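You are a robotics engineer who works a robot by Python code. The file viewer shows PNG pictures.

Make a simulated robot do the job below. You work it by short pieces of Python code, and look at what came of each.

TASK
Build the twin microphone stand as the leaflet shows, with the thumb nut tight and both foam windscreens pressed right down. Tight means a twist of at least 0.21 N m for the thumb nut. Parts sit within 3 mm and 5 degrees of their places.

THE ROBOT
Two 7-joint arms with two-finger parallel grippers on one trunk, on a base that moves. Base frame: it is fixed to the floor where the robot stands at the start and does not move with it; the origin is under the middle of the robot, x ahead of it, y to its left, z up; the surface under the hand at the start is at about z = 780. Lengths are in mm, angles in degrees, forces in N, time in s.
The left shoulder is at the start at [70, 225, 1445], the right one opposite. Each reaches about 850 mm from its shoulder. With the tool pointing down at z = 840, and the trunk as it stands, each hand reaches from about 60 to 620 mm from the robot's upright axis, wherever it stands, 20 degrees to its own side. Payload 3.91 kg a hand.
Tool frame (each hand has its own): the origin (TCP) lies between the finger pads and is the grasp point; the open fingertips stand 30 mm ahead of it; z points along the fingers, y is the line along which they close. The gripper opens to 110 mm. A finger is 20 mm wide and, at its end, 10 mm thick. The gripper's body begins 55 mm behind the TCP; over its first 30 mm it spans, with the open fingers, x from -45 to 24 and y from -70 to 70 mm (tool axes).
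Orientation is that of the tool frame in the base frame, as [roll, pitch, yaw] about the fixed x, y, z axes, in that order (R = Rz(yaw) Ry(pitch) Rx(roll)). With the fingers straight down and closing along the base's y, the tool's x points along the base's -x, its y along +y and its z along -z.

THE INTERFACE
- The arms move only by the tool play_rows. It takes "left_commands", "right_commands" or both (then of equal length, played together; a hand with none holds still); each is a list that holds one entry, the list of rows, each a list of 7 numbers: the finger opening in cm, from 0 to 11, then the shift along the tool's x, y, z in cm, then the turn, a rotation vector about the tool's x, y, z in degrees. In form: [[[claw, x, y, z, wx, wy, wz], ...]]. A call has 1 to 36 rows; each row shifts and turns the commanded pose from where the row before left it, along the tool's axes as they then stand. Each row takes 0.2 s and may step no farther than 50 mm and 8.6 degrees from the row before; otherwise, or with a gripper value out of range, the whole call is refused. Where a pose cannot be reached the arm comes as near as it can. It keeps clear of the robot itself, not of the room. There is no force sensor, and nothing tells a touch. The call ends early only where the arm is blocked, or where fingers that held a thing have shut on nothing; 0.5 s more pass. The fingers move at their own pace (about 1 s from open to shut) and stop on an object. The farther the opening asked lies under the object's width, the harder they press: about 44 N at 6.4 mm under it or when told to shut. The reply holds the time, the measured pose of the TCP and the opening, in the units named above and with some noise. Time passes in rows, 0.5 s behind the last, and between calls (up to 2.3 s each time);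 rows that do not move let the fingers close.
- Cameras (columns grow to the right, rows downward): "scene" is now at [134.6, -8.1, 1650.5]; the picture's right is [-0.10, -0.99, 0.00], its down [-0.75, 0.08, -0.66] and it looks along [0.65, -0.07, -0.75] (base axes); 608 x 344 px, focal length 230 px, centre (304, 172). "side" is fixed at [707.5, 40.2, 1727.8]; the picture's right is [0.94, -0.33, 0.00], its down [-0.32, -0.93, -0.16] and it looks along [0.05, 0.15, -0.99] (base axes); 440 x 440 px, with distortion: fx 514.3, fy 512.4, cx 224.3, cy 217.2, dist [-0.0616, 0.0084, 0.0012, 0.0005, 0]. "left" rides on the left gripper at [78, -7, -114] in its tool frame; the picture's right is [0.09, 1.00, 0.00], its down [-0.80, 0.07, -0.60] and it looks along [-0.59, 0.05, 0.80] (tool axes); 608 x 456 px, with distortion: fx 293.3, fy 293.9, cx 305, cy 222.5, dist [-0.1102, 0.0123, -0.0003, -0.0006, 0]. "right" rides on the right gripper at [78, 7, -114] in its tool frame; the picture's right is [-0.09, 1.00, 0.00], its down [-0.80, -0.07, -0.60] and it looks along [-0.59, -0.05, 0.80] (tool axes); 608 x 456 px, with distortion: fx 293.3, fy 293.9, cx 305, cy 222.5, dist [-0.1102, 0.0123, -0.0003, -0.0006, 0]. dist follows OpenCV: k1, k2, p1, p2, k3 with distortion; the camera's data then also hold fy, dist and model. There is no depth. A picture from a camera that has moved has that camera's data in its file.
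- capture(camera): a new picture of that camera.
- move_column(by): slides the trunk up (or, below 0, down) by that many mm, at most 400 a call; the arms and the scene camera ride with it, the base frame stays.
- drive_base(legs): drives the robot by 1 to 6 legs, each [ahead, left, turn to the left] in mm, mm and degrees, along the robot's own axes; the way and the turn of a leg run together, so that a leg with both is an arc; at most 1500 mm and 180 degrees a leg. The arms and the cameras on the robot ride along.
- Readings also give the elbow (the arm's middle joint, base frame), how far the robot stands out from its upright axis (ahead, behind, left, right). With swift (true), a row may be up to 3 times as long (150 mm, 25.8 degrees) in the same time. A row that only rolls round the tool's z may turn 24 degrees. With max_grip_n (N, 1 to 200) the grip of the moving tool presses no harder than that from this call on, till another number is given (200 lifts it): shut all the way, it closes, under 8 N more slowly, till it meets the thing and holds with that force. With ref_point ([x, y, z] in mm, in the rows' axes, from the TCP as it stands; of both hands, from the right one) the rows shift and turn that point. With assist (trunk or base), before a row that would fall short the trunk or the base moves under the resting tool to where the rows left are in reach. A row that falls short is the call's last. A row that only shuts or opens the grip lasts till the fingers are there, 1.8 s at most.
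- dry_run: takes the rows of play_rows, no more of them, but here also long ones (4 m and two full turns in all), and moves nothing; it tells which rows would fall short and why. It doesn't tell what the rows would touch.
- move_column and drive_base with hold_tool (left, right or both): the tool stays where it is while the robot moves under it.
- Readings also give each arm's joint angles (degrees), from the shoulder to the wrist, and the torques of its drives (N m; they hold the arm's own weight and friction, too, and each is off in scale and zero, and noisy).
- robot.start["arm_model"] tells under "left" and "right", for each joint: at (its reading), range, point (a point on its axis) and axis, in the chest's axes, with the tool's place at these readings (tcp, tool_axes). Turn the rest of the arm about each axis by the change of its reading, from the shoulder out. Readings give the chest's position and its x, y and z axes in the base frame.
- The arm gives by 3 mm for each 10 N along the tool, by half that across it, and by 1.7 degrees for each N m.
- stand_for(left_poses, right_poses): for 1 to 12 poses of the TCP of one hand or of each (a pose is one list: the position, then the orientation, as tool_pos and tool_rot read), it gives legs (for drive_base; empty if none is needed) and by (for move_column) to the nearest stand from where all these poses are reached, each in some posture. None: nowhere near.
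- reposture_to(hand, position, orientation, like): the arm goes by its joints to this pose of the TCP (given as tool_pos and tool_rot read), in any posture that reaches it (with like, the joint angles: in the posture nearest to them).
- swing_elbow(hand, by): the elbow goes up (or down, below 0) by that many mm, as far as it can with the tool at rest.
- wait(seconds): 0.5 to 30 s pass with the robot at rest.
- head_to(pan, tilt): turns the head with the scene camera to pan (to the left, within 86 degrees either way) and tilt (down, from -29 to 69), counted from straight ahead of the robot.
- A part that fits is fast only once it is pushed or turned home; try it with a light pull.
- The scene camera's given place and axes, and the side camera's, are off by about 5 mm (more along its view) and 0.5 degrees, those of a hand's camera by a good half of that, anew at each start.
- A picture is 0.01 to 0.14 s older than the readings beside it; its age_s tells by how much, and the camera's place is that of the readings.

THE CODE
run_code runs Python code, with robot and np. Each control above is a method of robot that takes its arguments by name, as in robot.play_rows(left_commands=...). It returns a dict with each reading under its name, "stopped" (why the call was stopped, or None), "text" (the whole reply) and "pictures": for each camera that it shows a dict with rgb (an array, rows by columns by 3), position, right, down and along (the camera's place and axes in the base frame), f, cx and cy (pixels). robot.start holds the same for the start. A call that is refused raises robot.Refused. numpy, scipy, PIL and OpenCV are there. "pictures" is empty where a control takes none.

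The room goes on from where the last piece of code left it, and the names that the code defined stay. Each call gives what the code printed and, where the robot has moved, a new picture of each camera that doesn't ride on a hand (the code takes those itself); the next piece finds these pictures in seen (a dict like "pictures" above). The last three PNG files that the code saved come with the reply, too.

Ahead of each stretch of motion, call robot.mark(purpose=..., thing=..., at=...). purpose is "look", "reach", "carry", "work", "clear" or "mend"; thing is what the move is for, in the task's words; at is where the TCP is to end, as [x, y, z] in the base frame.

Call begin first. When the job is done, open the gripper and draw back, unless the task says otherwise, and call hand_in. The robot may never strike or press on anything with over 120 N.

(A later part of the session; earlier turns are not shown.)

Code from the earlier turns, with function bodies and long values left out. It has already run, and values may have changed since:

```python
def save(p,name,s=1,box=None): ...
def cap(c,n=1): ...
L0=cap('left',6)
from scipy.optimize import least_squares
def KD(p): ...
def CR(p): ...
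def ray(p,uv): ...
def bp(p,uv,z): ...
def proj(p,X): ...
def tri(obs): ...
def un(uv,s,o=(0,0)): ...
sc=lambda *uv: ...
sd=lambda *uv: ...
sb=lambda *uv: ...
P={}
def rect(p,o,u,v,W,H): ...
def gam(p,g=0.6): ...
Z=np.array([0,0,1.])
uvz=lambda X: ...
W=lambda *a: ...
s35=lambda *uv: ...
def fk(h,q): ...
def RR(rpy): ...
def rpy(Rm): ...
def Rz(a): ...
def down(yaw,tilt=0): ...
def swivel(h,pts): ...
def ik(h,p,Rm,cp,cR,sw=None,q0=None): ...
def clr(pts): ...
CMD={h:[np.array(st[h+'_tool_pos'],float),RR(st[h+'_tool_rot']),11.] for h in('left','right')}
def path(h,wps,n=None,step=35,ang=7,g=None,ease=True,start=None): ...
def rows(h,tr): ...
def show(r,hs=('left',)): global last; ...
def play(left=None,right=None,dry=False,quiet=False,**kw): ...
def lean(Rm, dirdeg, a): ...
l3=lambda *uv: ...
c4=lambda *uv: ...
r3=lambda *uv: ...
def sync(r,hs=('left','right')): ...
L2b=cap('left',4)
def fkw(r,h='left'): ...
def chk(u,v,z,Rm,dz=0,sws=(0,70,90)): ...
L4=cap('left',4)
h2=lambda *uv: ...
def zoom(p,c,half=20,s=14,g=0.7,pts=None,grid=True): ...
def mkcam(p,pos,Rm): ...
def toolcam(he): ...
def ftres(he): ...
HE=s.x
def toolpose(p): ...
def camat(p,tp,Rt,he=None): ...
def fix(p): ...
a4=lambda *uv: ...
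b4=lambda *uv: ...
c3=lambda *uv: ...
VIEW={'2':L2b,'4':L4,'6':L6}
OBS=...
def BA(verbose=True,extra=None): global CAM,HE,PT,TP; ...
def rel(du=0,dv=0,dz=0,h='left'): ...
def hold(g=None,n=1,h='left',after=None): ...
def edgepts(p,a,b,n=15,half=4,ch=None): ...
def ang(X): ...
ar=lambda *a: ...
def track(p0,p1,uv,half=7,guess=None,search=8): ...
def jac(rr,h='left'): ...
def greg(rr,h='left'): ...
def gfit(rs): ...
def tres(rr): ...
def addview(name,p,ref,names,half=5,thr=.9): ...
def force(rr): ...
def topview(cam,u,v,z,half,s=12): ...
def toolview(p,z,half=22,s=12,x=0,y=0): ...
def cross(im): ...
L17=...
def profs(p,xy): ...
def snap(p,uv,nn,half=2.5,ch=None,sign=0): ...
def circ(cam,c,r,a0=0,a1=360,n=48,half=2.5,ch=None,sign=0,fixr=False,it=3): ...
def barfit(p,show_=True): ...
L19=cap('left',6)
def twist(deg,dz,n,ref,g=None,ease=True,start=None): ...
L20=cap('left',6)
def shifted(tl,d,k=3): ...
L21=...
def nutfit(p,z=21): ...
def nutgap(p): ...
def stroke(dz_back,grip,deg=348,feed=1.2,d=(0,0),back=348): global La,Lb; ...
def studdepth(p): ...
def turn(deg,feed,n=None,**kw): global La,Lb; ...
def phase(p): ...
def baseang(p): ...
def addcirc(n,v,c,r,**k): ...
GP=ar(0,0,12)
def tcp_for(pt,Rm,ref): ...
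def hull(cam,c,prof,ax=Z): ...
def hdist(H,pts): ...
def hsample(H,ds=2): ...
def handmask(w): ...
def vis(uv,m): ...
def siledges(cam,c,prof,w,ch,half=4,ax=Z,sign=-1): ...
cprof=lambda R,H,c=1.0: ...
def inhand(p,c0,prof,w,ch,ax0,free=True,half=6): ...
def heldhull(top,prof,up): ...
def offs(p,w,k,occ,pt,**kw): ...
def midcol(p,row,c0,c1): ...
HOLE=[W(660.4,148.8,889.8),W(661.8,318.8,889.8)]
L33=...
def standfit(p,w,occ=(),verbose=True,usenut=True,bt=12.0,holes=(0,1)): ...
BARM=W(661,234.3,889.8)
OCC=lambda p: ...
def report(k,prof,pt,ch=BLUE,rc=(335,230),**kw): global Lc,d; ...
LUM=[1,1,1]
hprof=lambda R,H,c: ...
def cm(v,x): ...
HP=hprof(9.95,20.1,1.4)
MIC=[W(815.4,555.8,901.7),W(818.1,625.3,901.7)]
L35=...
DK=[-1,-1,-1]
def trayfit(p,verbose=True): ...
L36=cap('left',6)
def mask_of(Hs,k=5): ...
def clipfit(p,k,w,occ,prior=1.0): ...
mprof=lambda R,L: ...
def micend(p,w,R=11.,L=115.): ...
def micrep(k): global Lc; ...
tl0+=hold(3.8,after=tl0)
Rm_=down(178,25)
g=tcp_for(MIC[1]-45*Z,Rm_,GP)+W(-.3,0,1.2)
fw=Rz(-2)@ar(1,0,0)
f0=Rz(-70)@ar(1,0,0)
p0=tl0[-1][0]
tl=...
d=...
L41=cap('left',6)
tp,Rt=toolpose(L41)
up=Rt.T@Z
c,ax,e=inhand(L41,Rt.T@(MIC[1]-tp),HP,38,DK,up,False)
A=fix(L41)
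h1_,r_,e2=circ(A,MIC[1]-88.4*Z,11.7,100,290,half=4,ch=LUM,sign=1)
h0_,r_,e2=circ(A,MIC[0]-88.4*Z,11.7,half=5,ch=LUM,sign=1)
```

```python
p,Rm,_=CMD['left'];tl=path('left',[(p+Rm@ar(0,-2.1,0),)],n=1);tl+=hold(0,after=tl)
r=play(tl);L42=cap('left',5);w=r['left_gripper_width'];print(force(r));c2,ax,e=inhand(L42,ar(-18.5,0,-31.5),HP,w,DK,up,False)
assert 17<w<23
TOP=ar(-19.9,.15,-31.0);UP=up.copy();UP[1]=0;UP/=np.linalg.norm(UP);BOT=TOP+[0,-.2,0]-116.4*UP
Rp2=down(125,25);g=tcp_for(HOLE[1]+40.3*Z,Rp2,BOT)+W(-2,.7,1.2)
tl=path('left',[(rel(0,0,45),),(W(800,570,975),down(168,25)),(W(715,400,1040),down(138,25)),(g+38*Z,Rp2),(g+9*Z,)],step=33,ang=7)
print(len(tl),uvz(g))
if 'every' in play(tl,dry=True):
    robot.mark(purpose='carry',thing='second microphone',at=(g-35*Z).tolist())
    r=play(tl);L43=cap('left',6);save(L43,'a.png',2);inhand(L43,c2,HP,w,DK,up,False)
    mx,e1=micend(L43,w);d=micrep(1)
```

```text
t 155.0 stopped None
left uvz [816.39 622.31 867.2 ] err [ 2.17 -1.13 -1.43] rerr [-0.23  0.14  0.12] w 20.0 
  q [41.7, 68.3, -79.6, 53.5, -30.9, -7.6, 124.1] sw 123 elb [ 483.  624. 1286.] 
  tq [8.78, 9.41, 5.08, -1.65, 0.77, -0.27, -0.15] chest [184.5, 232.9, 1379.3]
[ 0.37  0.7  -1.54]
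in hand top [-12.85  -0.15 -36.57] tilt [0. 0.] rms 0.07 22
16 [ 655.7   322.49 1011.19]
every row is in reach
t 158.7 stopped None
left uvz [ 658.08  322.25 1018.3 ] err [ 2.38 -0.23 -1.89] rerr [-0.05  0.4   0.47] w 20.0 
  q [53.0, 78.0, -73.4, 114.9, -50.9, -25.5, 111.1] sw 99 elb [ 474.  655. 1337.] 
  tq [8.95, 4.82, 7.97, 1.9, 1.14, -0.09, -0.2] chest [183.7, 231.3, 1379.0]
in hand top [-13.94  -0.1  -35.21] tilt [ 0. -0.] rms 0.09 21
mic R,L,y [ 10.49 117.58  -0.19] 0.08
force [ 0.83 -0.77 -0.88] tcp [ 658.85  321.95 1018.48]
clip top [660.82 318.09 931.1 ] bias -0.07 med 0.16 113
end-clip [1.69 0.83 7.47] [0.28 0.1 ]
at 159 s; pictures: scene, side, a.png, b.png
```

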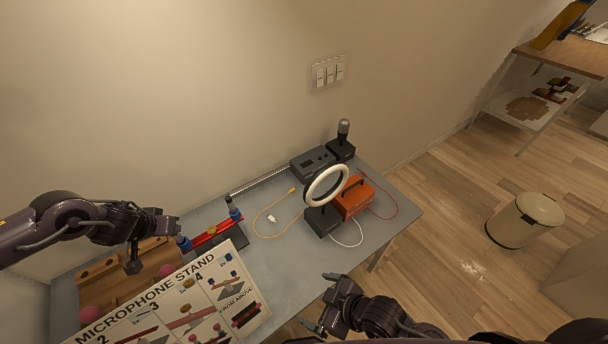

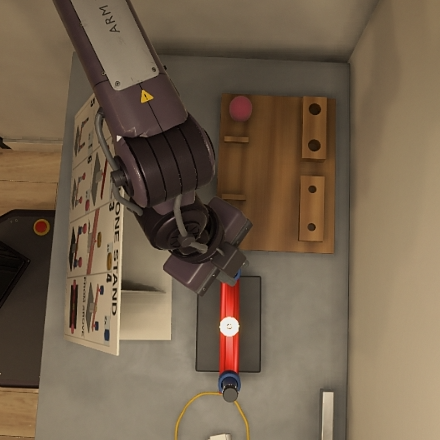

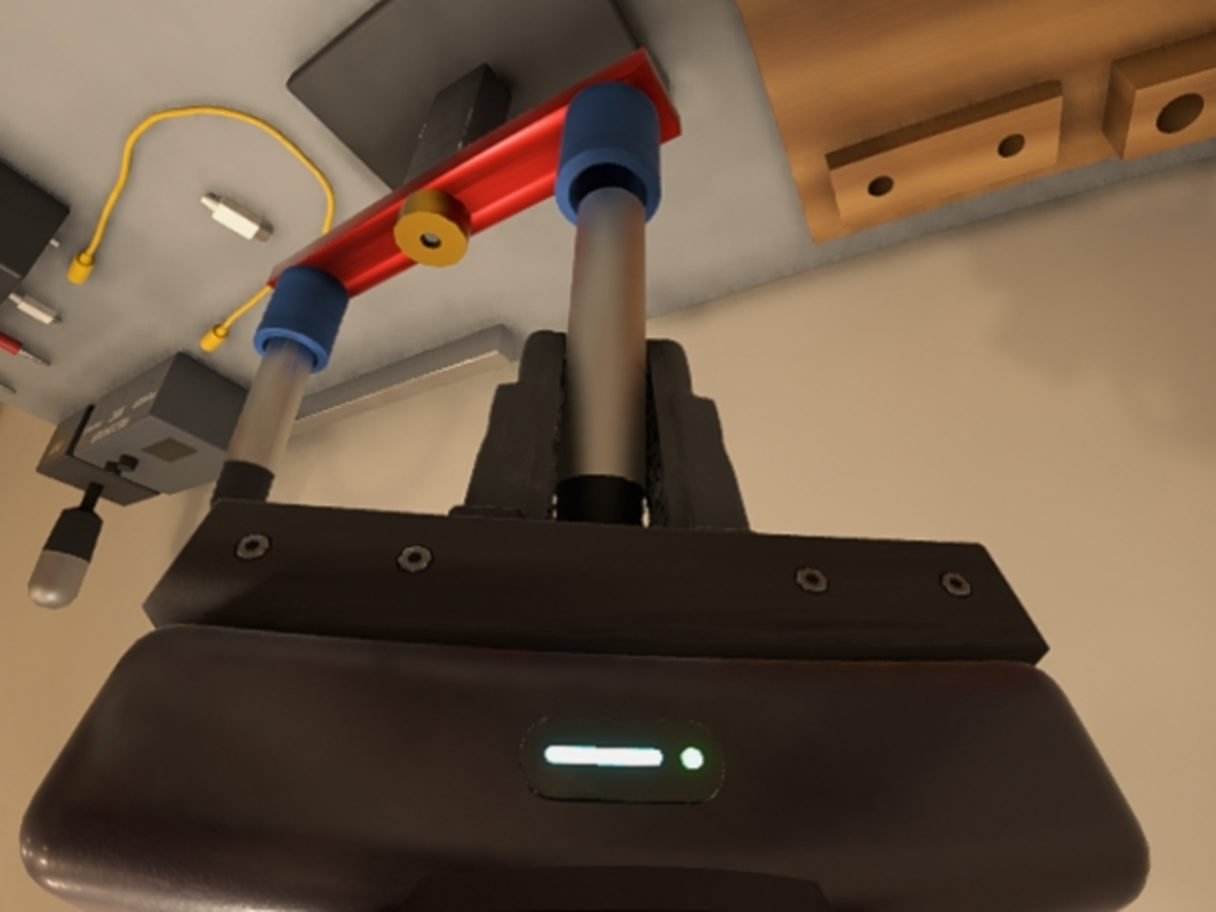

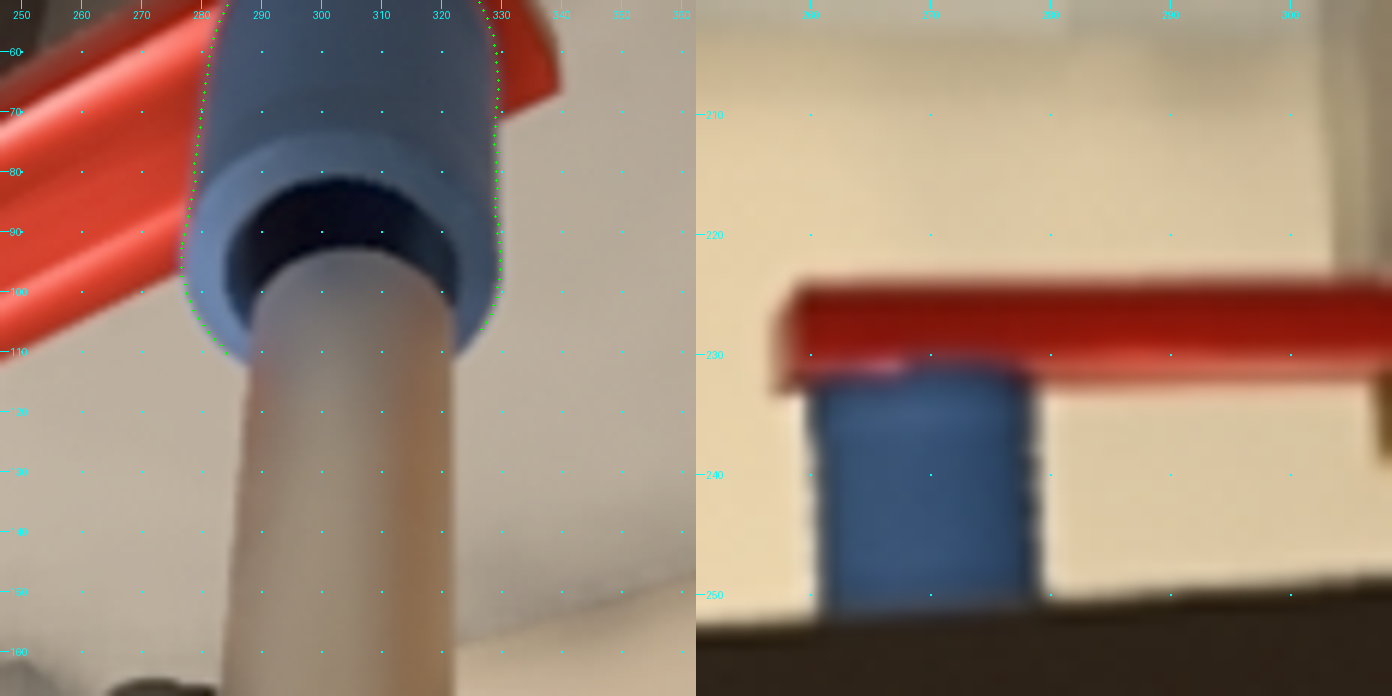

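```python
TOP=TOP-1.2*UP;BOT=BOT-1.2*UP
r=play(path('left',[(rel(-1.1,-1.2,-3),),(rel(-1.1,-1.2,-16),)],n=5,step=4));d=micrep(1)
```

```text
t 159.9 stopped None
left uvz [ 657.1   320.53 1002.  ] err [ 2.5  -0.76 -2.19] rerr [-0.05  0.4   0.47] w 20.0 
  q [51.4, 77.0, -74.3, 113.5, -48.3, -26.4, 109.6] sw 99 elb [ 477.  648. 1331.] 
  tq [8.77, 4.67, 7.62, 1.99, 1.09, -0.21, -0.18] chest [183.7, 231.2, 1378.9]
force [ 1.43 -0.76 -1.99] tcp [ 658.52  320.37 1002.84]
clip top [661.72 317.91 930.9 ] bias -0.02 med 0.14 120
end-clip [ 0.5  -0.59 -9.17] [0.24 0.1 ]
at 160 s; pictures: scene, side, b.png
```

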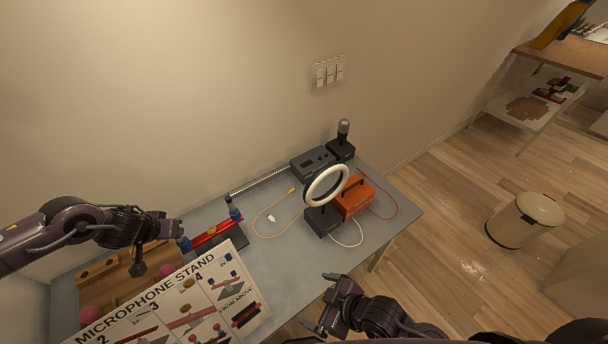

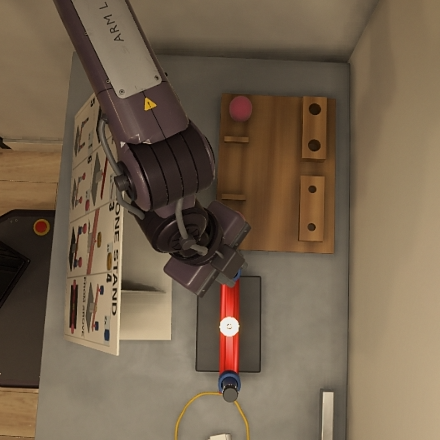

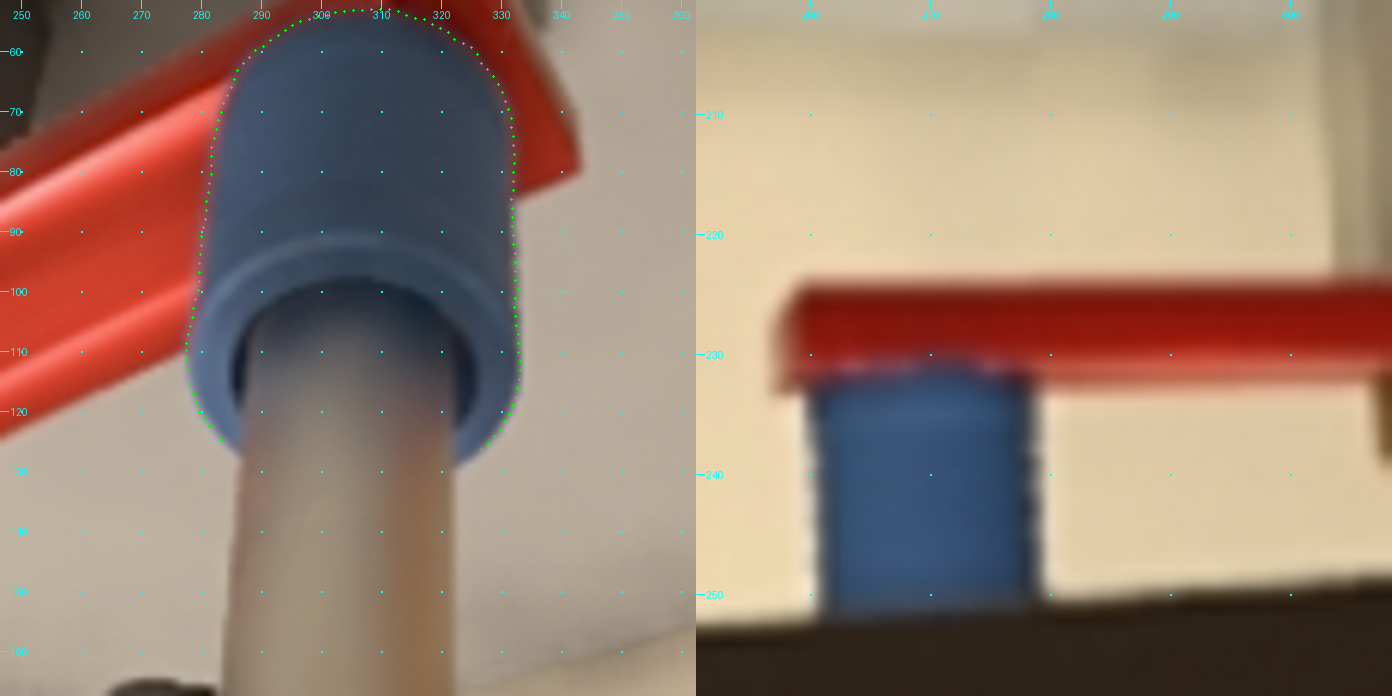

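```python
robot.mark(purpose='work',thing='second microphone',at=rel(0,0,-26).tolist())
r=play(path('left',[(rel(0,.2,-31.8),)],n=7));d=micrep(1);L44=Lc
ims=[]
for p in(L17,L20,L33):
    ims.append(zoom(p,proj(fix(p),W(668,410,812)),45,5,grid=False))
ims2=[zoom(L2b,proj(fix(L2b),W(668,410,812)),45,5,grid=False),zoom(L4,proj(fix(L4),W(668,410,812)),45,5,grid=False),zoom(L0,(333,185),25,9,grid=False)]
save(np.vstack([np.hstack(ims),np.hstack(ims2)]),'a.png')
```

```text
t 161.5 stopped None
left uvz [657.36 321.58 975.9 ] err [2.76 0.09 3.51] rerr [-0.04 -0.22  0.54] w 20.0 
  q [48.3, 75.4, -76.0, 110.8, -42.5, -27.8, 106.2] sw 100 elb [ 482.  644. 1320.] 
  tq [6.26, 3.81, 4.04, 2.45, -0.18, 0.57, -0.1] chest [182.8, 232.7, 1379.3]
force [-2.84 -0.06 -7.11] tcp [657.08 321.74 976.09]
clip top [661.4  319.09 930.59] bias -0.09 med 0.13 132
end-clip [ -0.01  -0.38 -35.58] [-0.18  0.11]
at 162 s; pictures: scene, side, b.png, a.png
```

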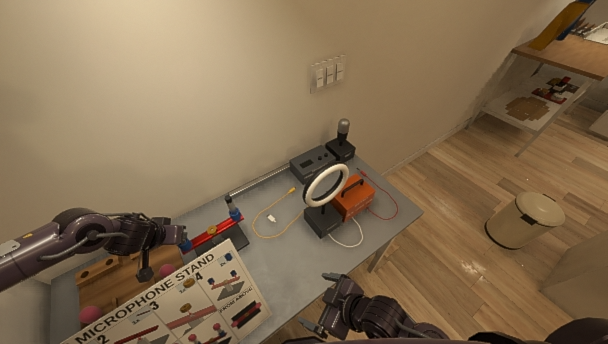

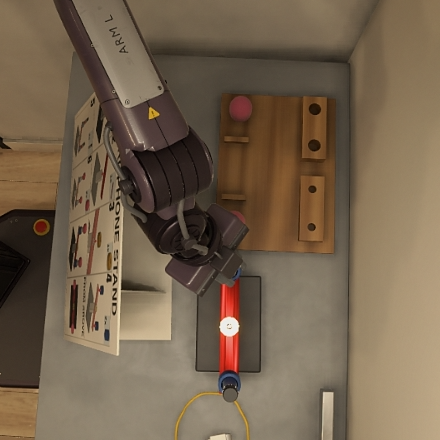

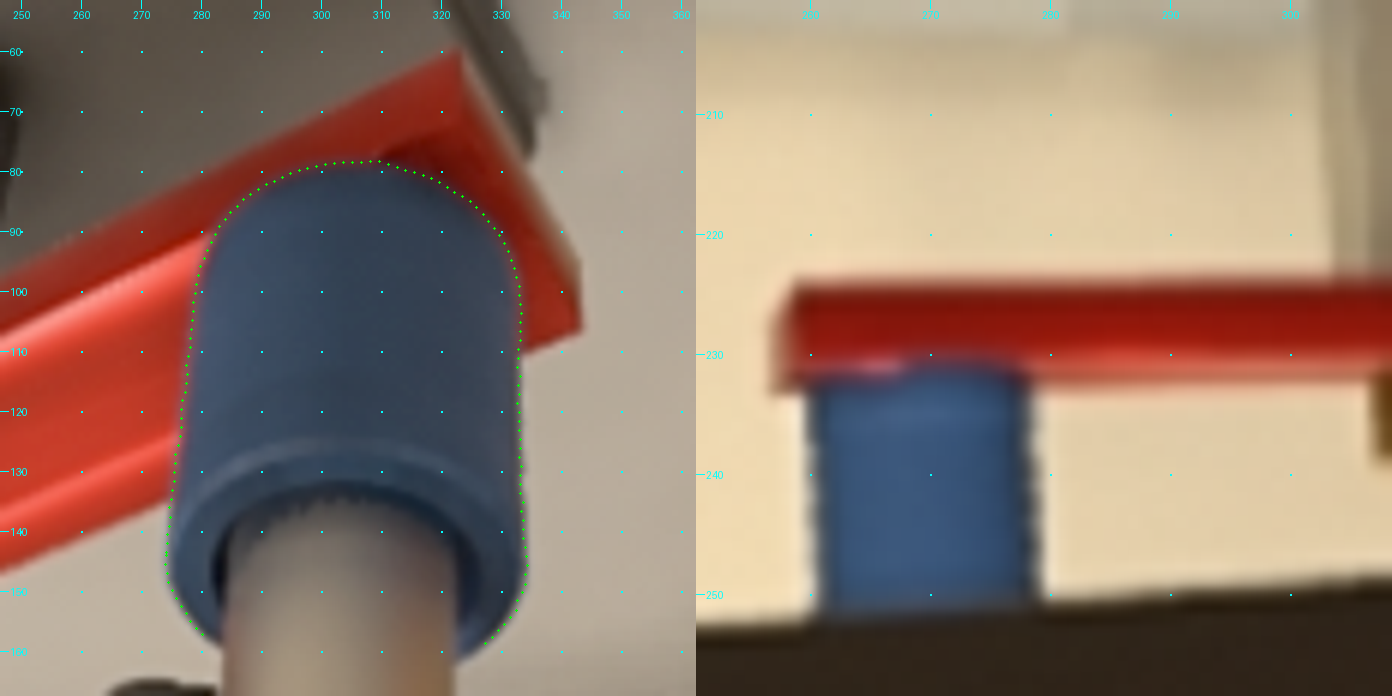

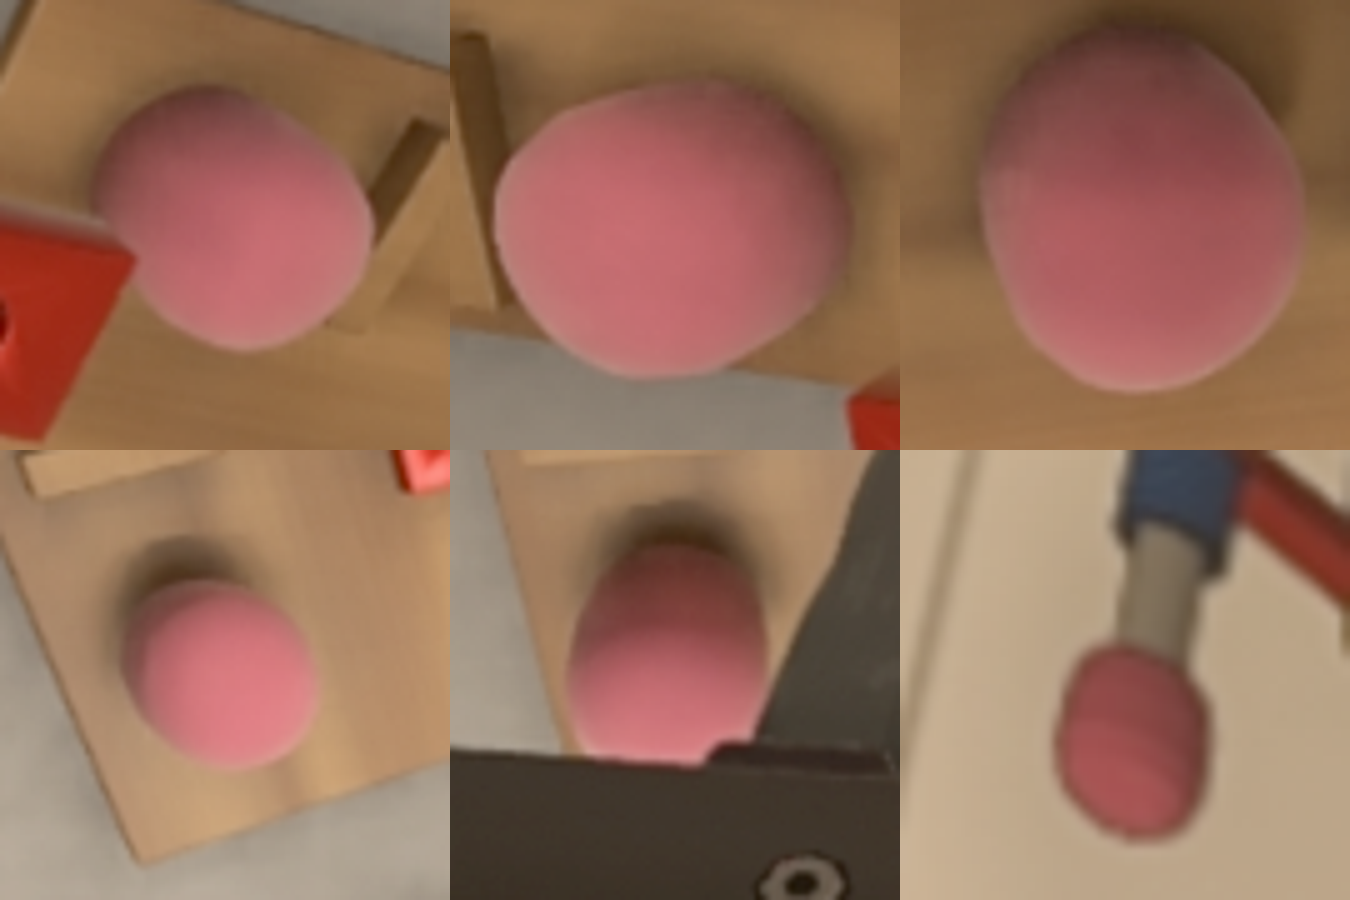

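```python
PINK=[.5,-1.5,1.0]
WV=[(fix(L17),28),(fix(L20),27),(fix(L33),33),(CAM['2'],44),(CAM['4'],44),(fix(L19),27),(fix(L21),27)]
wprof=lambda y:[(y[0],0),(y[1],-y[2]),(y[3],-y[4]),(y[5],-y[6]),(y[7],-y[8]),(y[9],-y[10])]
y0=ar(7,15,3.5,20.5,13,21.5,24,20,37,16,50)
x=np.r_[W(667,410,836),y0,np.zeros(3*len(WV))]
cmw=lambda i,x:mkcam(WV[i][0],WV[i][0]['position']+x[14+3*i:17+3*i],CR(WV[i][0]))
for it in range(4):
    E=[siledges(cmw(i,x),x[:3],wprof(x[3:14]),WV[i][1],PINK,6 if it<2 else 2) for i in range(len(WV))]
    s=least_squares(lambda x:np.concatenate([hdist(hull(cmw(i,x),x[:3],wprof(x[3:14])),E[i])/.5 for i in range(len(WV))]+[x[14:]/.6,(x[3:14]-y0)/3,[(x[2]-x[13]-786.5)/.3]]),x,loss='soft_l1',max_nfev=25);x=s.x
    print(uvz(x[:3]),np.array(wprof(x[3:14])).round(1).tolist(),np.median(np.abs(s.fun))*.5)
WX=x.copy();WP=wprof(x[3:14]);print(x[14:].reshape(-1,3))
ims=[zoom(WV[i][0],proj(WV[i][0],W(668,410,812)),45,5,grid=False,pts=hsample(hull(cmw(i,x),x[:3],WP))[0]) for i in range(3)]
save(np.hstack(ims),'a.png')
im=rect(L0,P['TL'],P['TR']-P['TL'],P['BL']-P['TL'],2800,1800);save(im[950:1750,1440:2120],'b.png')
```

```text
[667.52 411.16 837.68] [[6.6, 0.0], [15.5, -8.3], [18.7, -12.0], [20.8, -21.1], [20.7, -37.4], [18.5, -49.7]] 0.23102027742828585
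[667.56 411.16 837.56] [[6.1, 0.0], [15.0, -7.8], [18.6, -11.7], [20.8, -20.8], [20.8, -36.9], [18.5, -49.7]] 0.24378416483427912
[667.54 411.28 837.6 ] [[6.2, 0.0], [14.9, -7.6], [18.7, -11.9], [20.8, -20.9], [20.8, -37.4], [18.7, -49.4]] 0.23466702035976256
[667.56 411.32 837.72] [[6.1, 0.0], [15.4, -8.2], [18.7, -12.0], [20.8, -20.8], [20.9, -37.4], [18.8, -49.4]] 0.23496047494201355
[[-0.14 -0.45 -0.65]
 [ 0.13 -0.26 -1.18]
 [-0.13 -0.86 -0.93]
 [-0.19  0.81  0.45]
 [ 0.23  0.78 -0.31]
 [ 0.38 -0.47  0.29]
 [-0.23  0.91 -0.05]]
at 162 s; pictures: a.png, b.png
```

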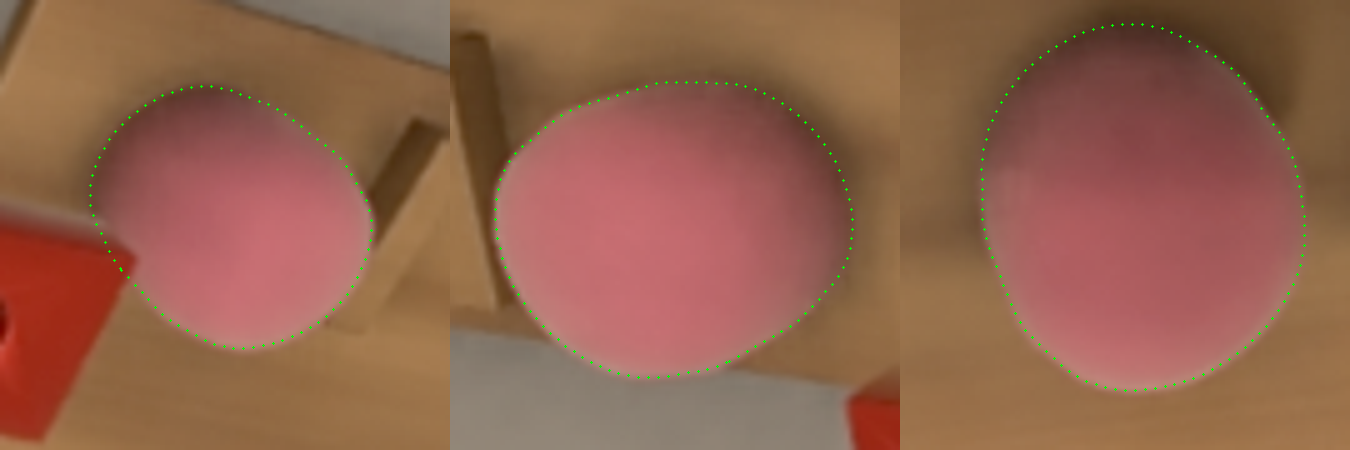

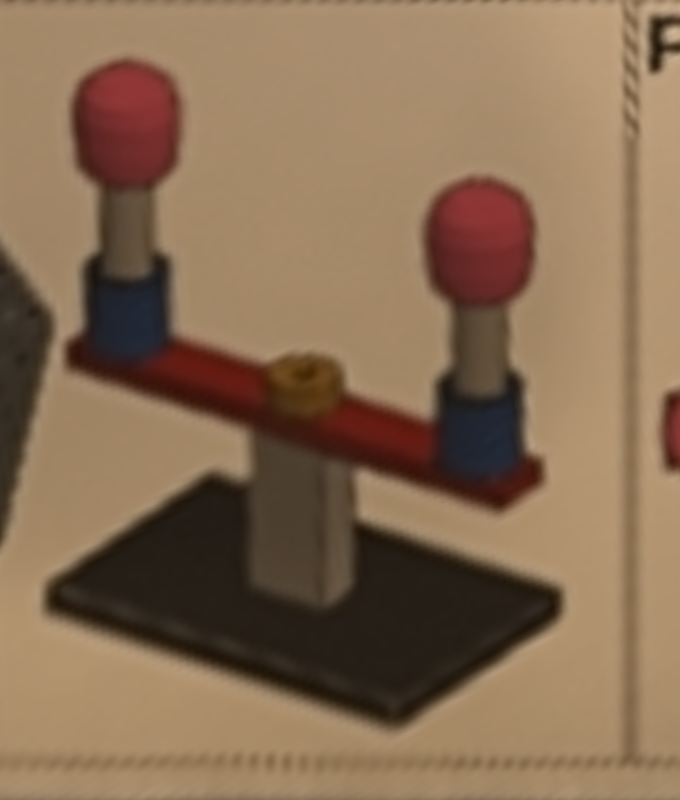

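```python
WS=[WX[:3].copy(),W(680,626,837.7)];WD=25
cp=np.array(last['chest position']);cR=np.array(last['chest axes']).T
Rw=down(75,25);g=tcp_for(WS[0]-WD*Z,Rw,GP)+W(-1.5,0,1.2);fw=Rz(-105)@ar(1,0,0)
chk(*uvz(g).round(),Rw,sws=(80,100,120));chk(677,628,824,down(125,15),sws=(80,100,120));chk(677,600,900,down(125,15),sws=(100,120));chk(659,321,1060,down(120,15),sws=(100,120))
tl0=path('left',[(rel(0,0,4.5),)],n=2);tl0+=hold(5.6,after=tl0);p0=tl0[-1][0]
tl=path('left',[(p0+W(-10,18,12),down(106,25)),(W(655,385,975),down(86,25)),(g-22*fw+90*Z,Rw),(g-12*fw+48*Z,)],start=tl0[-1],ang=7,step=30)
print(len(tl))
if 'every' in play(tl0+tl,dry=True):
    robot.mark(purpose='clear',thing='second microphone',at=W(655,385,975).tolist())
    r=play(tl0);L45=cap('left',4)
    robot.mark(purpose='reach',thing='first foam windscreen',at=g.tolist())
    r=play(tl);L46=cap('left',6);tp,Rt=toolpose(L46);print(uvz(tp));save(L46,'a.png',2)
    up=Rt.T@Z;c,ax,e=inhand(L46,Rt.T@(WS[0]-tp),WP,56,PINK,up,False);d=uvz(Rt@(c-(GP+WD*up)));print('move',d,uvz(tp+Rt@c))
    print('clr',clr(fk('left',r['left_joint angles'])[2]@cR.T+cp))
```

```text
(np.float64(666.0), np.float64(416.0), np.float64(825.0)) 80 [  4.  49. -15.  65. -59.  -8.   8.] 0.0 elb [ 411.  614. 1181.] clr 77
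(np.float64(666.0), np.float64(416.0), np.float64(825.0)) 100 [ 14.  60. -43.  69. -46.   5.  22.] 0.0 elb [ 443.  629. 1226.] clr 102
(np.float64(666.0), np.float64(416.0), np.float64(825.0)) 120 [ 39.  66. -84.  72. -29.  14.  39.] 0.0 elb [ 480.  623. 1273.] clr 118
(677, 628, 824) 80 [-16.  49.  16.  60. -55. -19.  32.] 0.0 elb [ 355.  654. 1187.] clr 83
(677, 628, 824) 100 [-17.  60.  -2.  62. -47.  -6.  47.] 0.0 elb [ 377.  675. 1228.] clr 98
(677, 628, 824) 120 [-10.  71. -28.  65. -35.   4.  63.] 0.0 elb [ 409.  682. 1272.] clr 106
(677, 600, 900) 100 [-33.  66.  14.  81. -52.  -9.  60.] 0.0 elb [ 367.  702. 1272.] clr 129
(677, 600, 900) 120 [-42.  80.   5.  83. -38.   1.  73.] 0.0 elb [ 403.  703. 1330.] clr 129
(659, 321, 1060) 100 [ 77.  73. -87. 110. -69. -13. 114.] 0.0 elb [ 500.  628. 1356.] clr 226
(659, 321, 1060) 120 [ 122.   65. -143.  112.  -51.   -4.  122.] 0.0 elb [ 511.  604. 1440.] clr 226
12
every row is in reach
t 162.8 stopped None
left uvz [655.2  320.18 976.9 ] err [ 0.61 -1.31  0.01] rerr [-0.07  0.05 -0.14] w 55.9 
  q [48.3, 75.5, -75.9, 111.1, -42.7, -27.6, 105.9] sw 100 elb [ 479.  643. 1323.] 
  tq [8.83, 5.64, 7.44, 2.63, 0.98, -0.08, -0.15] chest [184.2, 232.0, 1378.6]
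t 165.7 stopped None
left uvz [665.1  427.33 871.5 ] err [ 0.39 -1.01 -1.3 ] rerr [-0.11  0.08  0.36] w 55.9 
  q [43.0, 75.2, -85.5, 82.6, -31.3, 13.2, 41.3] sw 120 elb [ 472.  649. 1308.] 
  tq [8.49, 7.7, 6.57, 0.98, 0.65, 0.21, -0.11] chest [183.8, 232.1, 1378.7]
[665.26 427.86 872.28]
in hand top [-1.66  0.87 35.94] tilt [ 0. -0.] rms 0.38 125
move [  1.78 -11.53 -45.99] [667.43 411.26 840.42]
clr 138.73506921489522
at 166 s; pictures: scene, side, a.png
```

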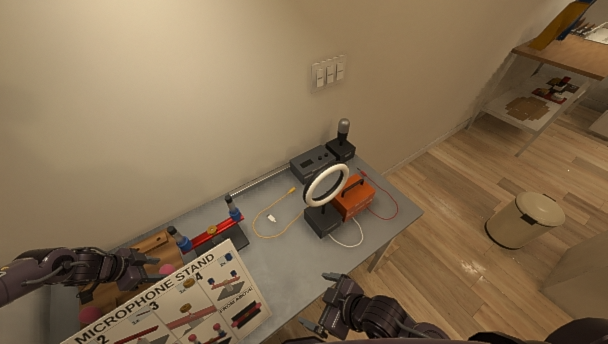

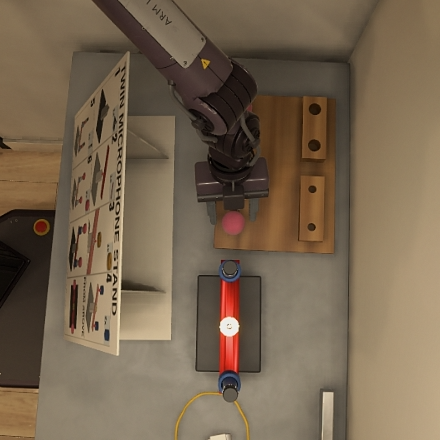

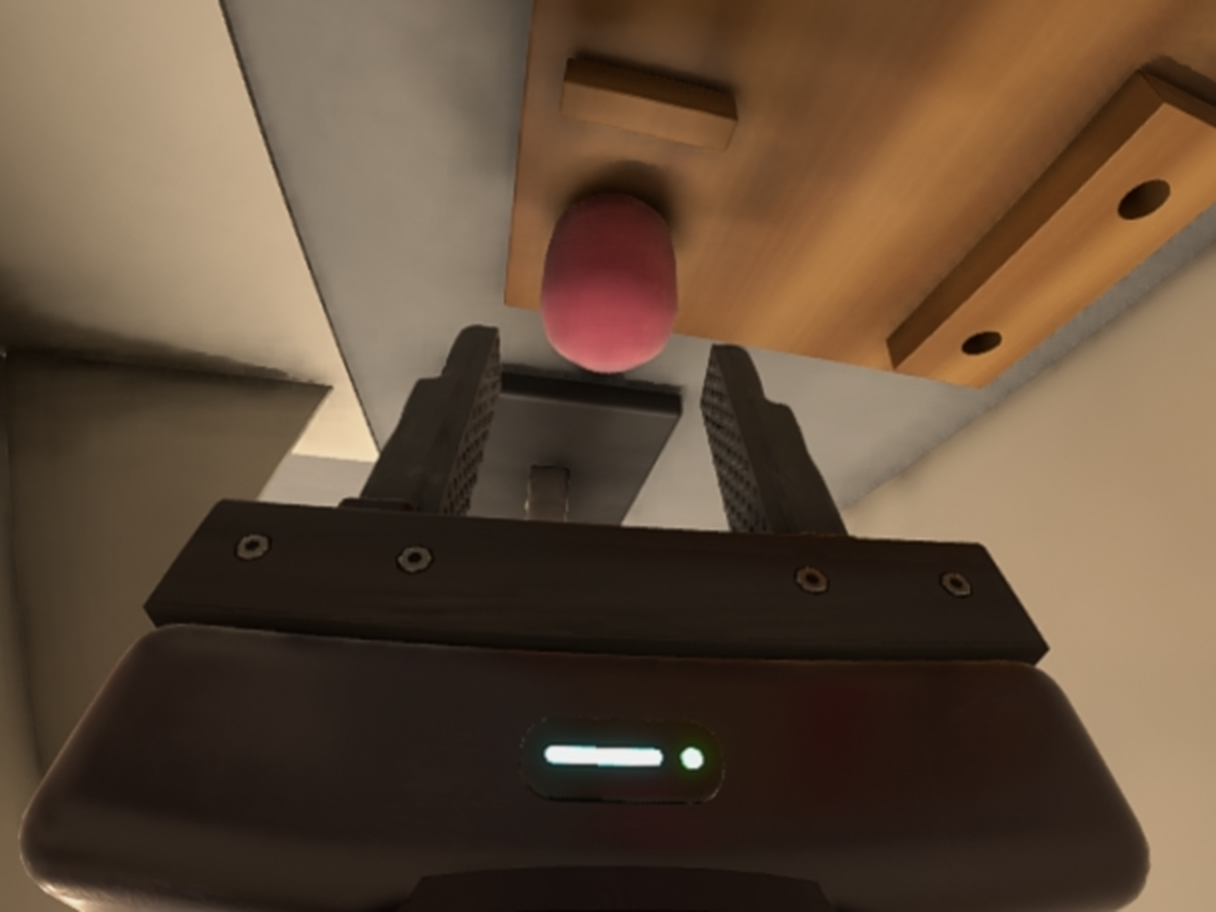

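```python
r=play(path('left',[(rel(1.8,-11.5,-48),)],n=5));L47=cap('left',6);tp,Rt=toolpose(L47);print(uvz(tp));print('clr',clr(fk('left',r['left_joint angles'])[2]@cR.T+cp))
for v,p in(('46',L46),('47',L47),('36',L36),('35',L35),('33',L33)):
    VIEW[v]=p
    for n,c0 in(('bh0',W(809.05,406.0,802)),('bh1',W(811.94,475.9,802))):
        if vis(proj(fix(p),c0)[None],handmask(30))[0]: addcirc(n,v,c0,7.15,half=6,ch=LUM,sign=1)
OBS['rib2a']['46']=h2(559,118);OBS['rib2b']['46']=h2(725,150);OBS['block']['46']=h2(893,372);OBS['foot']['46']=h2(377,462)
for n in('rib2a','rib2b','block'):
    uv,m=track(L46,L47,OBS[n]['46'],5,guess=proj(fix(L47),PT[n]),search=5);print(n,m)
    if m>.85:OBS[n]['47']=uv
BA(['bh0','bh1','rib2a','rib2b','block','foot']);TC=toolcam(HE)
save(L47,'a.png',2)
```

```text
t 167.0 stopped None
left uvz [667.07 415.19 822.7 ] err [ 0.55 -1.65 -2.1 ] rerr [-0.11  0.08  0.36] w 55.9 
  q [39.8, 66.9, -86.2, 73.1, -27.7, 14.0, 39.9] sw 121 elb [ 482.  622. 1277.] 
  tq [9.38, 7.55, 5.79, 0.32, 0.58, 0.18, -0.18] chest [183.7, 232.1, 1378.9]
[666.17 417.04 821.87]
clr 115.718184409919
bh0 46 [810.35 404.4  802.  ] 7.04 0.14
bh1 46 [813.74 474.8  802.  ] 7.2 0.1
bh0 47 [807.47 406.74 802.  ] 6.83 0.2
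bh0 36 [810.68 406.68 802.  ] 7.21 0.08
bh1 36 [813.32 477.   802.  ] 7.2 0.06
bh0 35 [810.   405.85 802.  ] 7.15 0.1
bh1 35 [812.7  475.94 802.  ] 7.13 0.06
bh0 33 [808.01 406.59 802.  ] 6.89 0.15
bh1 33 [810.73 476.2  802.  ] 6.87 0.1
rib2a 0.7297044992446899
rib2b 0.8115276098251343
block 0.9374985098838806
HE [ 0.44  0.99  0.56 -0.43 -0.04 -0.15  9.45  0.75  0.07] cost 55.70443517334394
2 [-0.1   1.18  0.09] [ 0.02 -0.08 -0.09]
4 [ 0.8  -0.17  0.35] [ 0.01 -0.02 -0.02]
6 [-1.25 -0.07 -0.15] [ 0.01  0.03 -0.04]
9 [ 0.25 -0.28  0.47] [ 0.02 -0.05  0.01]
10 [ 0.3  -1.03  0.12] [-0.02  0.   -0.02]
11 [-0.54  0.52 -1.1 ] [-0.    0.08  0.07]
12 [-0.66  0.28 -0.14] [0.04 0.04 0.02]
13 [-0.77  0.47 -0.02] [ 0.03  0.04 -0.01]
14 [ 0.02  0.57 -0.62] [-0.01 -0.03  0.09]
5 [ 0.12 -0.1   0.03] [-0.01 -0.    0.  ]
23 [ 0.64 -0.08  1.01] [-0.02  0.01  0.06]
15 [ 0.44 -0.84  0.35] [-0. -0.  0.]
46 [ 0.57 -0.22 -2.  ] [-0.02 -0.01  0.13]
47 [0.17 0.21 0.55] [-0.01 -0.02  0.01]
36 [-0.75 -0.66 -0.26] [ 0.01  0.01 -0.02]
35 [-0.23  0.33 -0.19] [ 0.02  0.   -0.01]
33 [ 0.22 -0.26  0.19] [-0.01 -0.02 -0.02]
rib2a [646.97 458.51 800.31] [0.3, 0.3, 0.5, 0.2]
rib2b [690.76 456.96 798.88] [0.2, 0.1, 0.1, 0.2]
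block [786.21 382.95 802.99] [0.3, 0.2, 0.3, 0.2, 0.2]
foot [556.64 203.88 782.  ] [0.2, 0.6, 0.1, 0.2, 0.1, 0.1, 1.0]
bh0 [808.94 406.64 802.5 ] [0.2, 0.3, 0.1, 0.0, 0.1]
bh1 [811.6  476.48 802.66] [0.0, 0.1, 0.1, 0.1]
at 167 s; pictures: scene, side, a.png
```

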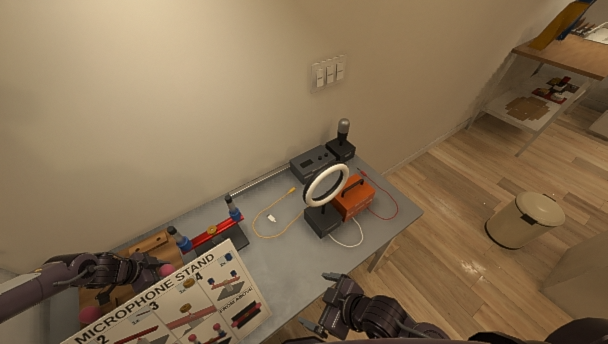

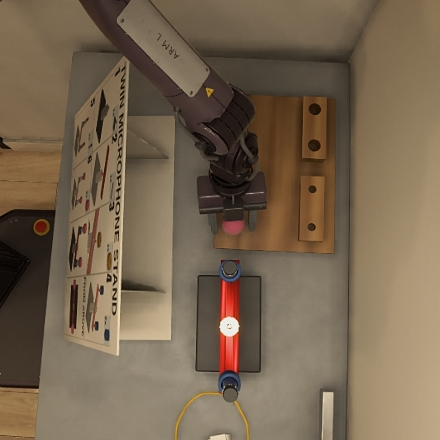

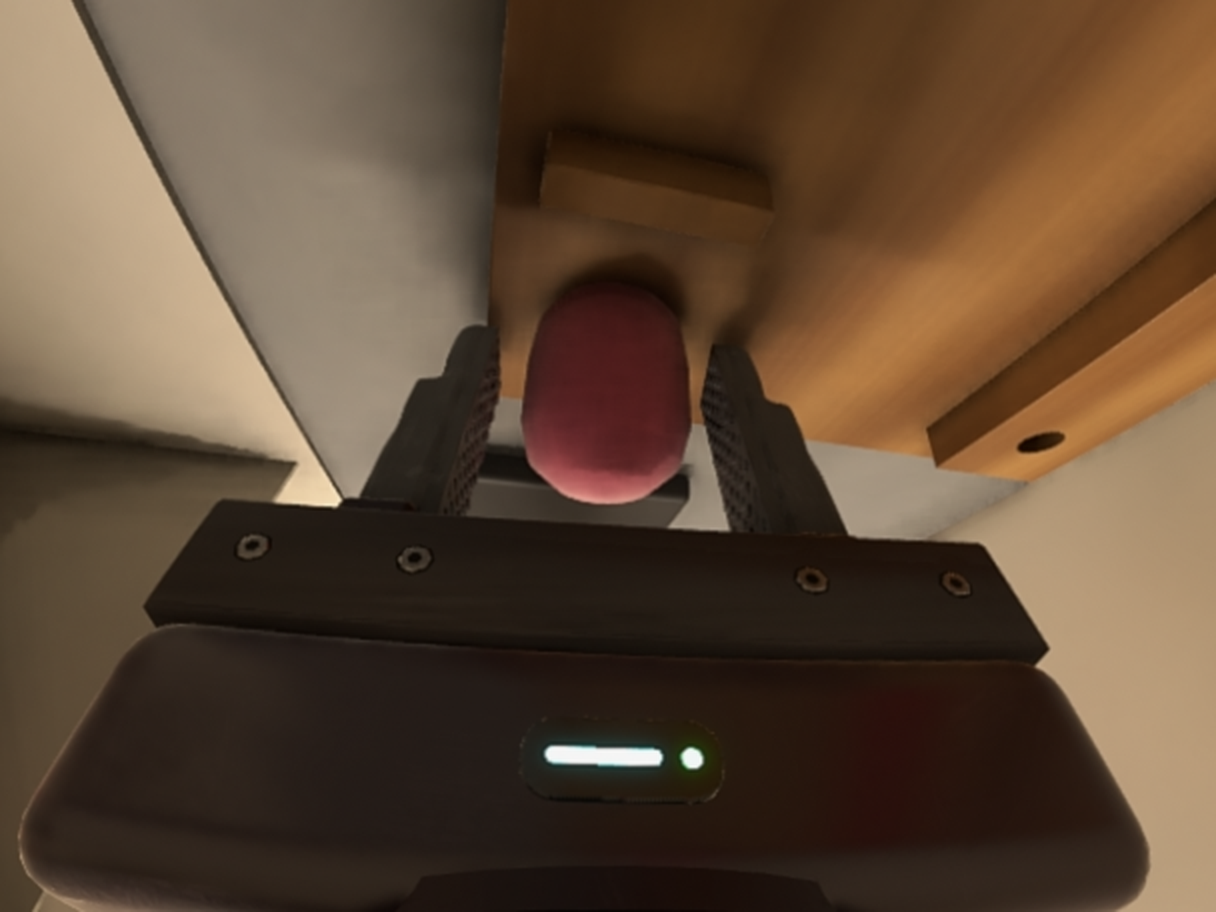

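```python
def anchored(p,w,occ,usenut=False):
    o,F,E=standfit(p,w,occ,verbose=False,usenut=usenut);A=fix(p);return mkcam(A,A['position']+BARM-o,CR(A))
nh=[heldhull(ar(-2,0,21),[(15.5,0),(15.5,-14)],-Z)]
WV=[(CAM['47'],56),(CAM['46'],56),(CAM['33'],33),(anchored(L20,27,nh),27),(anchored(L17,28,nh),28),(CAM['2'],44),(CAM['4'],44)]
wprof=lambda y:[(y[0],0),(y[1],-y[2]),(y[3],-y[4]),(y[5],-y[6]),(y[5],-y[8]),(y[9],-y[10])]
y0=ar(5,13,3.5,18.5,10,20.8,21,20,38,17.5,51)
x=np.r_[W(667.5,411.3,838),y0,np.zeros(3*len(WV))]
for it in range(4):
    E=[siledges(cmw(i,x),x[:3],wprof(x[3:14]),WV[i][1],PINK,5 if it<2 else 2) for i in range(len(WV))]
    s=least_squares(lambda x:np.concatenate([hdist(hull(cmw(i,x),x[:3],wprof(x[3:14])),E[i])/(.5 if i<2 else 1.) for i in range(len(WV))]+[x[14:]/.4,(x[3:14]-y0)/3,[(x[2]-x[13]-786.7)/.3]]),x,loss='soft_l1',max_nfev=25);x=s.x
    print(uvz(x[:3]),np.array(wprof(x[3:14])).round(1).tolist(),np.median(np.abs(s.fun))*.5)
WX=x.copy();WP=wprof(x[3:14]);WH=x[13];print(uvz(x[14:].reshape(-1,3)))
up=TP['47'][1].T@Z;c,ax,e=inhand(L47,TP['47'][1].T@(WX[:3]-TP['47'][0]),WP,56,PINK,up,False);print('wanted',GP+WD*up)
p,Rm,_=CMD['left'];tl=path('left',[(p+Rm@ar(0,c[1]-.1,0),)],n=1);tl+=hold(0,after=tl)
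r=play(tl);L48=cap('left',6);w=r['left_gripper_width'];print(force(r));c2,ax,e2=inhand(L48,c*[1,0,1],WP,w,PINK,up,False)
save(np.hstack([zoom(L47,(302,195),65,5,pts=hsample(heldhull(c,WP,up))[0]),zoom(L48,(302,195),65,5,pts=hsample(heldhull(c*[1,0,1],WP,up))[0])]),'a.png')
```

```text
[667.85 411.47 833.42] [[12.2, 0.0], [13.0, -3.5], [18.5, -6.2], [20.7, -15.0], [20.7, -32.3], [18.6, -44.5]] 0.16650740084889887
[667.84 411.47 833.46] [[12.3, 0.0], [13.0, -3.5], [18.5, -6.2], [20.7, -15.3], [20.7, -32.1], [18.7, -44.4]] 0.18748929222282051
[667.85 411.46 833.44] [[12.2, 0.0], [13.0, -3.5], [18.5, -6.2], [20.7, -15.3], [20.7, -32.2], [18.6, -44.6]] 0.17865729324185242
[667.84 411.47 833.49] [[12.2, 0.0], [13.0, -3.5], [18.4, -6.1], [20.7, -15.0], [20.7, -32.3], [18.7, -44.5]] 0.17968276081145768
[[ 0.05 -0.09 -0.24]
 [-0.22  0.18 -0.06]
 [ 0.17 -0.66 -0.31]
 [-0.13 -0.03  0.06]
 [ 0.18 -0.07  0.09]
 [-0.09  0.08  0.04]
 [ 0.17  0.36 -0.23]]
in hand top [-10.05   0.98  -7.79] tilt [-0.  0.] rms 0.48 156
wanted [-10.6   -0.04 -10.64]
t 168.4 stopped None
left uvz [668.02 416.69 823.2 ] err [ 0.62 -0.21 -1.6 ] rerr [-0.13  0.35  0.33] w 40.8 
  q [40.0, 66.8, -86.1, 72.6, -28.2, 14.4, 39.8] sw 121 elb [ 484.  622. 1274.] 
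  tq [9.04, 7.27, 5.83, 0.61, 0.71, 0.27, -0.16] chest [183.7, 232.2, 1378.9]
[ 0.09 -0.06 -0.22]
in hand top [-9.33  0.01 -8.27] tilt [-0. -0.] rms 0.56 100
at 168 s; pictures: scene, side, a.png
```

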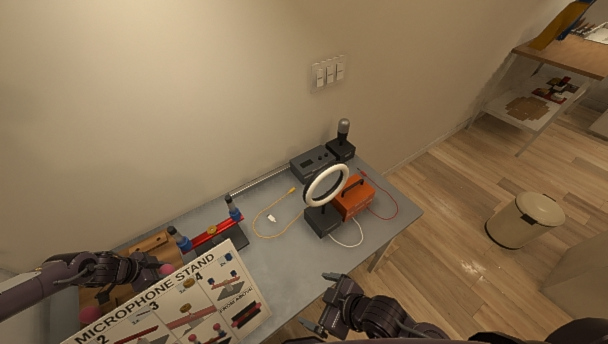

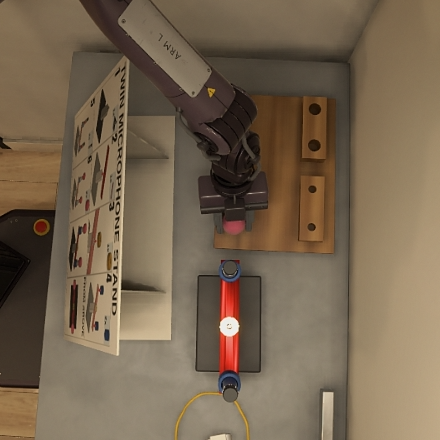

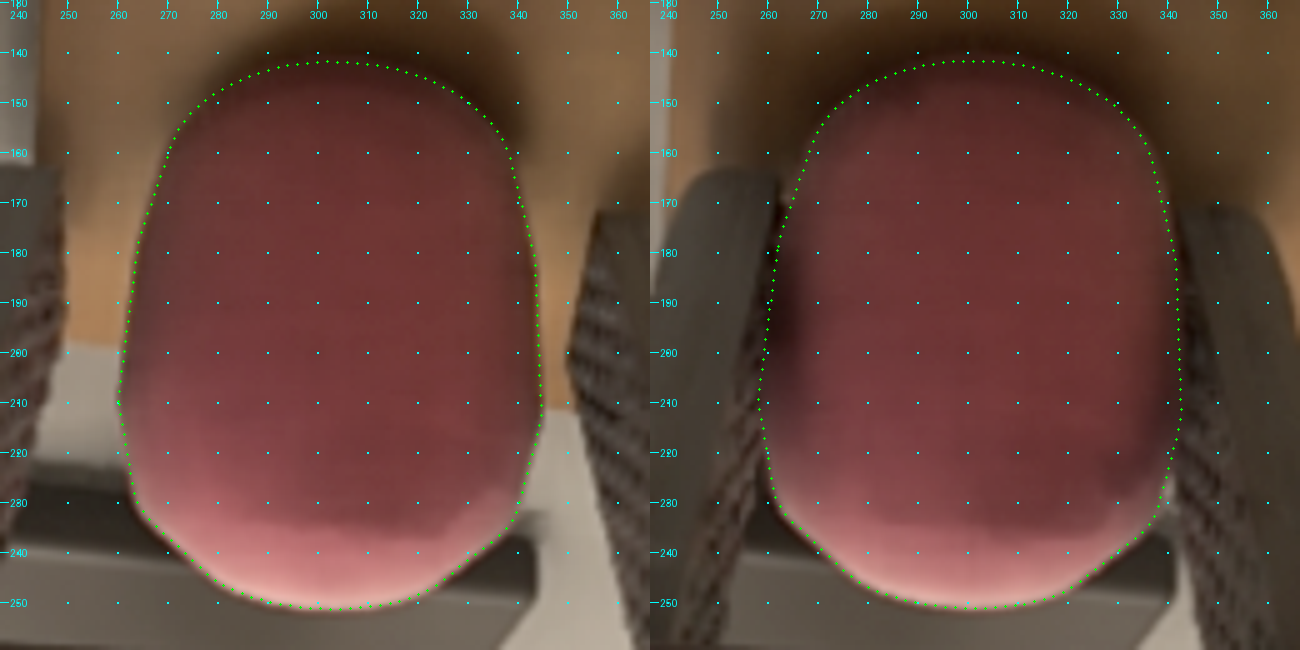

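```python
tp,Rt=TP['47'];tp=tp+WX[14:17];print(Rt.T@(WX[:3]-tp))
TOP=(Rt.T@(WX[:3]-tp)+c)/2;TOP[1]=0.05;UP=up.copy();UP[1]=0;UP/=np.linalg.norm(UP);BOT=TOP-46.8*UP
MT=[h+120.8*Z for h in HOLE]
Rp=down(105,25);g=tcp_for(MT[0],Rp,BOT)+W(-2,.5,1.2);print(uvz(g))
tl=path('left',[(rel(0,0,40),),(W(700,412,960),down(85,25)),(W(722,340,1055),down(97,25)),(W(695,215,1082),Rp),(g+36*Z,Rp),(g+16*Z,)],step=33,ang=7)
print(len(tl))
if 'every' in play(tl,dry=True):
    robot.mark(purpose='carry',thing='first foam windscreen',at=g.tolist())
    r=play(tl);L49=cap('left',6);save(L49,'a.png',2);inhand(L49,TOP,WP,w,PINK,UP,False);print(uvz(toolpose(L49)[0]))
```

```text
[-10.04   0.93  -7.79]
[ 655.11  154.   1047.29]
17
every row is in reach
t 172.2 stopped None
left uvz [ 658.08  153.58 1061.4 ] err [ 2.97 -0.42 -1.89] rerr [-0.1   0.15  0.12] w 40.8 
  q [65.2, 50.8, -72.0, 100.8, -66.0, -23.7, 104.6] sw 86 elb [ 543.  532. 1302.] 
  tq [12.71, 2.33, 8.27, 2.65, 1.1, -0.17, -0.19] chest [184.5, 230.8, 1380.1]
in hand top [-9.62  0.04 -7.83] tilt [-0. -0.] rms 0.43 102
[ 657.68  154.21 1062.36]
at 172 s; pictures: scene, side, a.png
```

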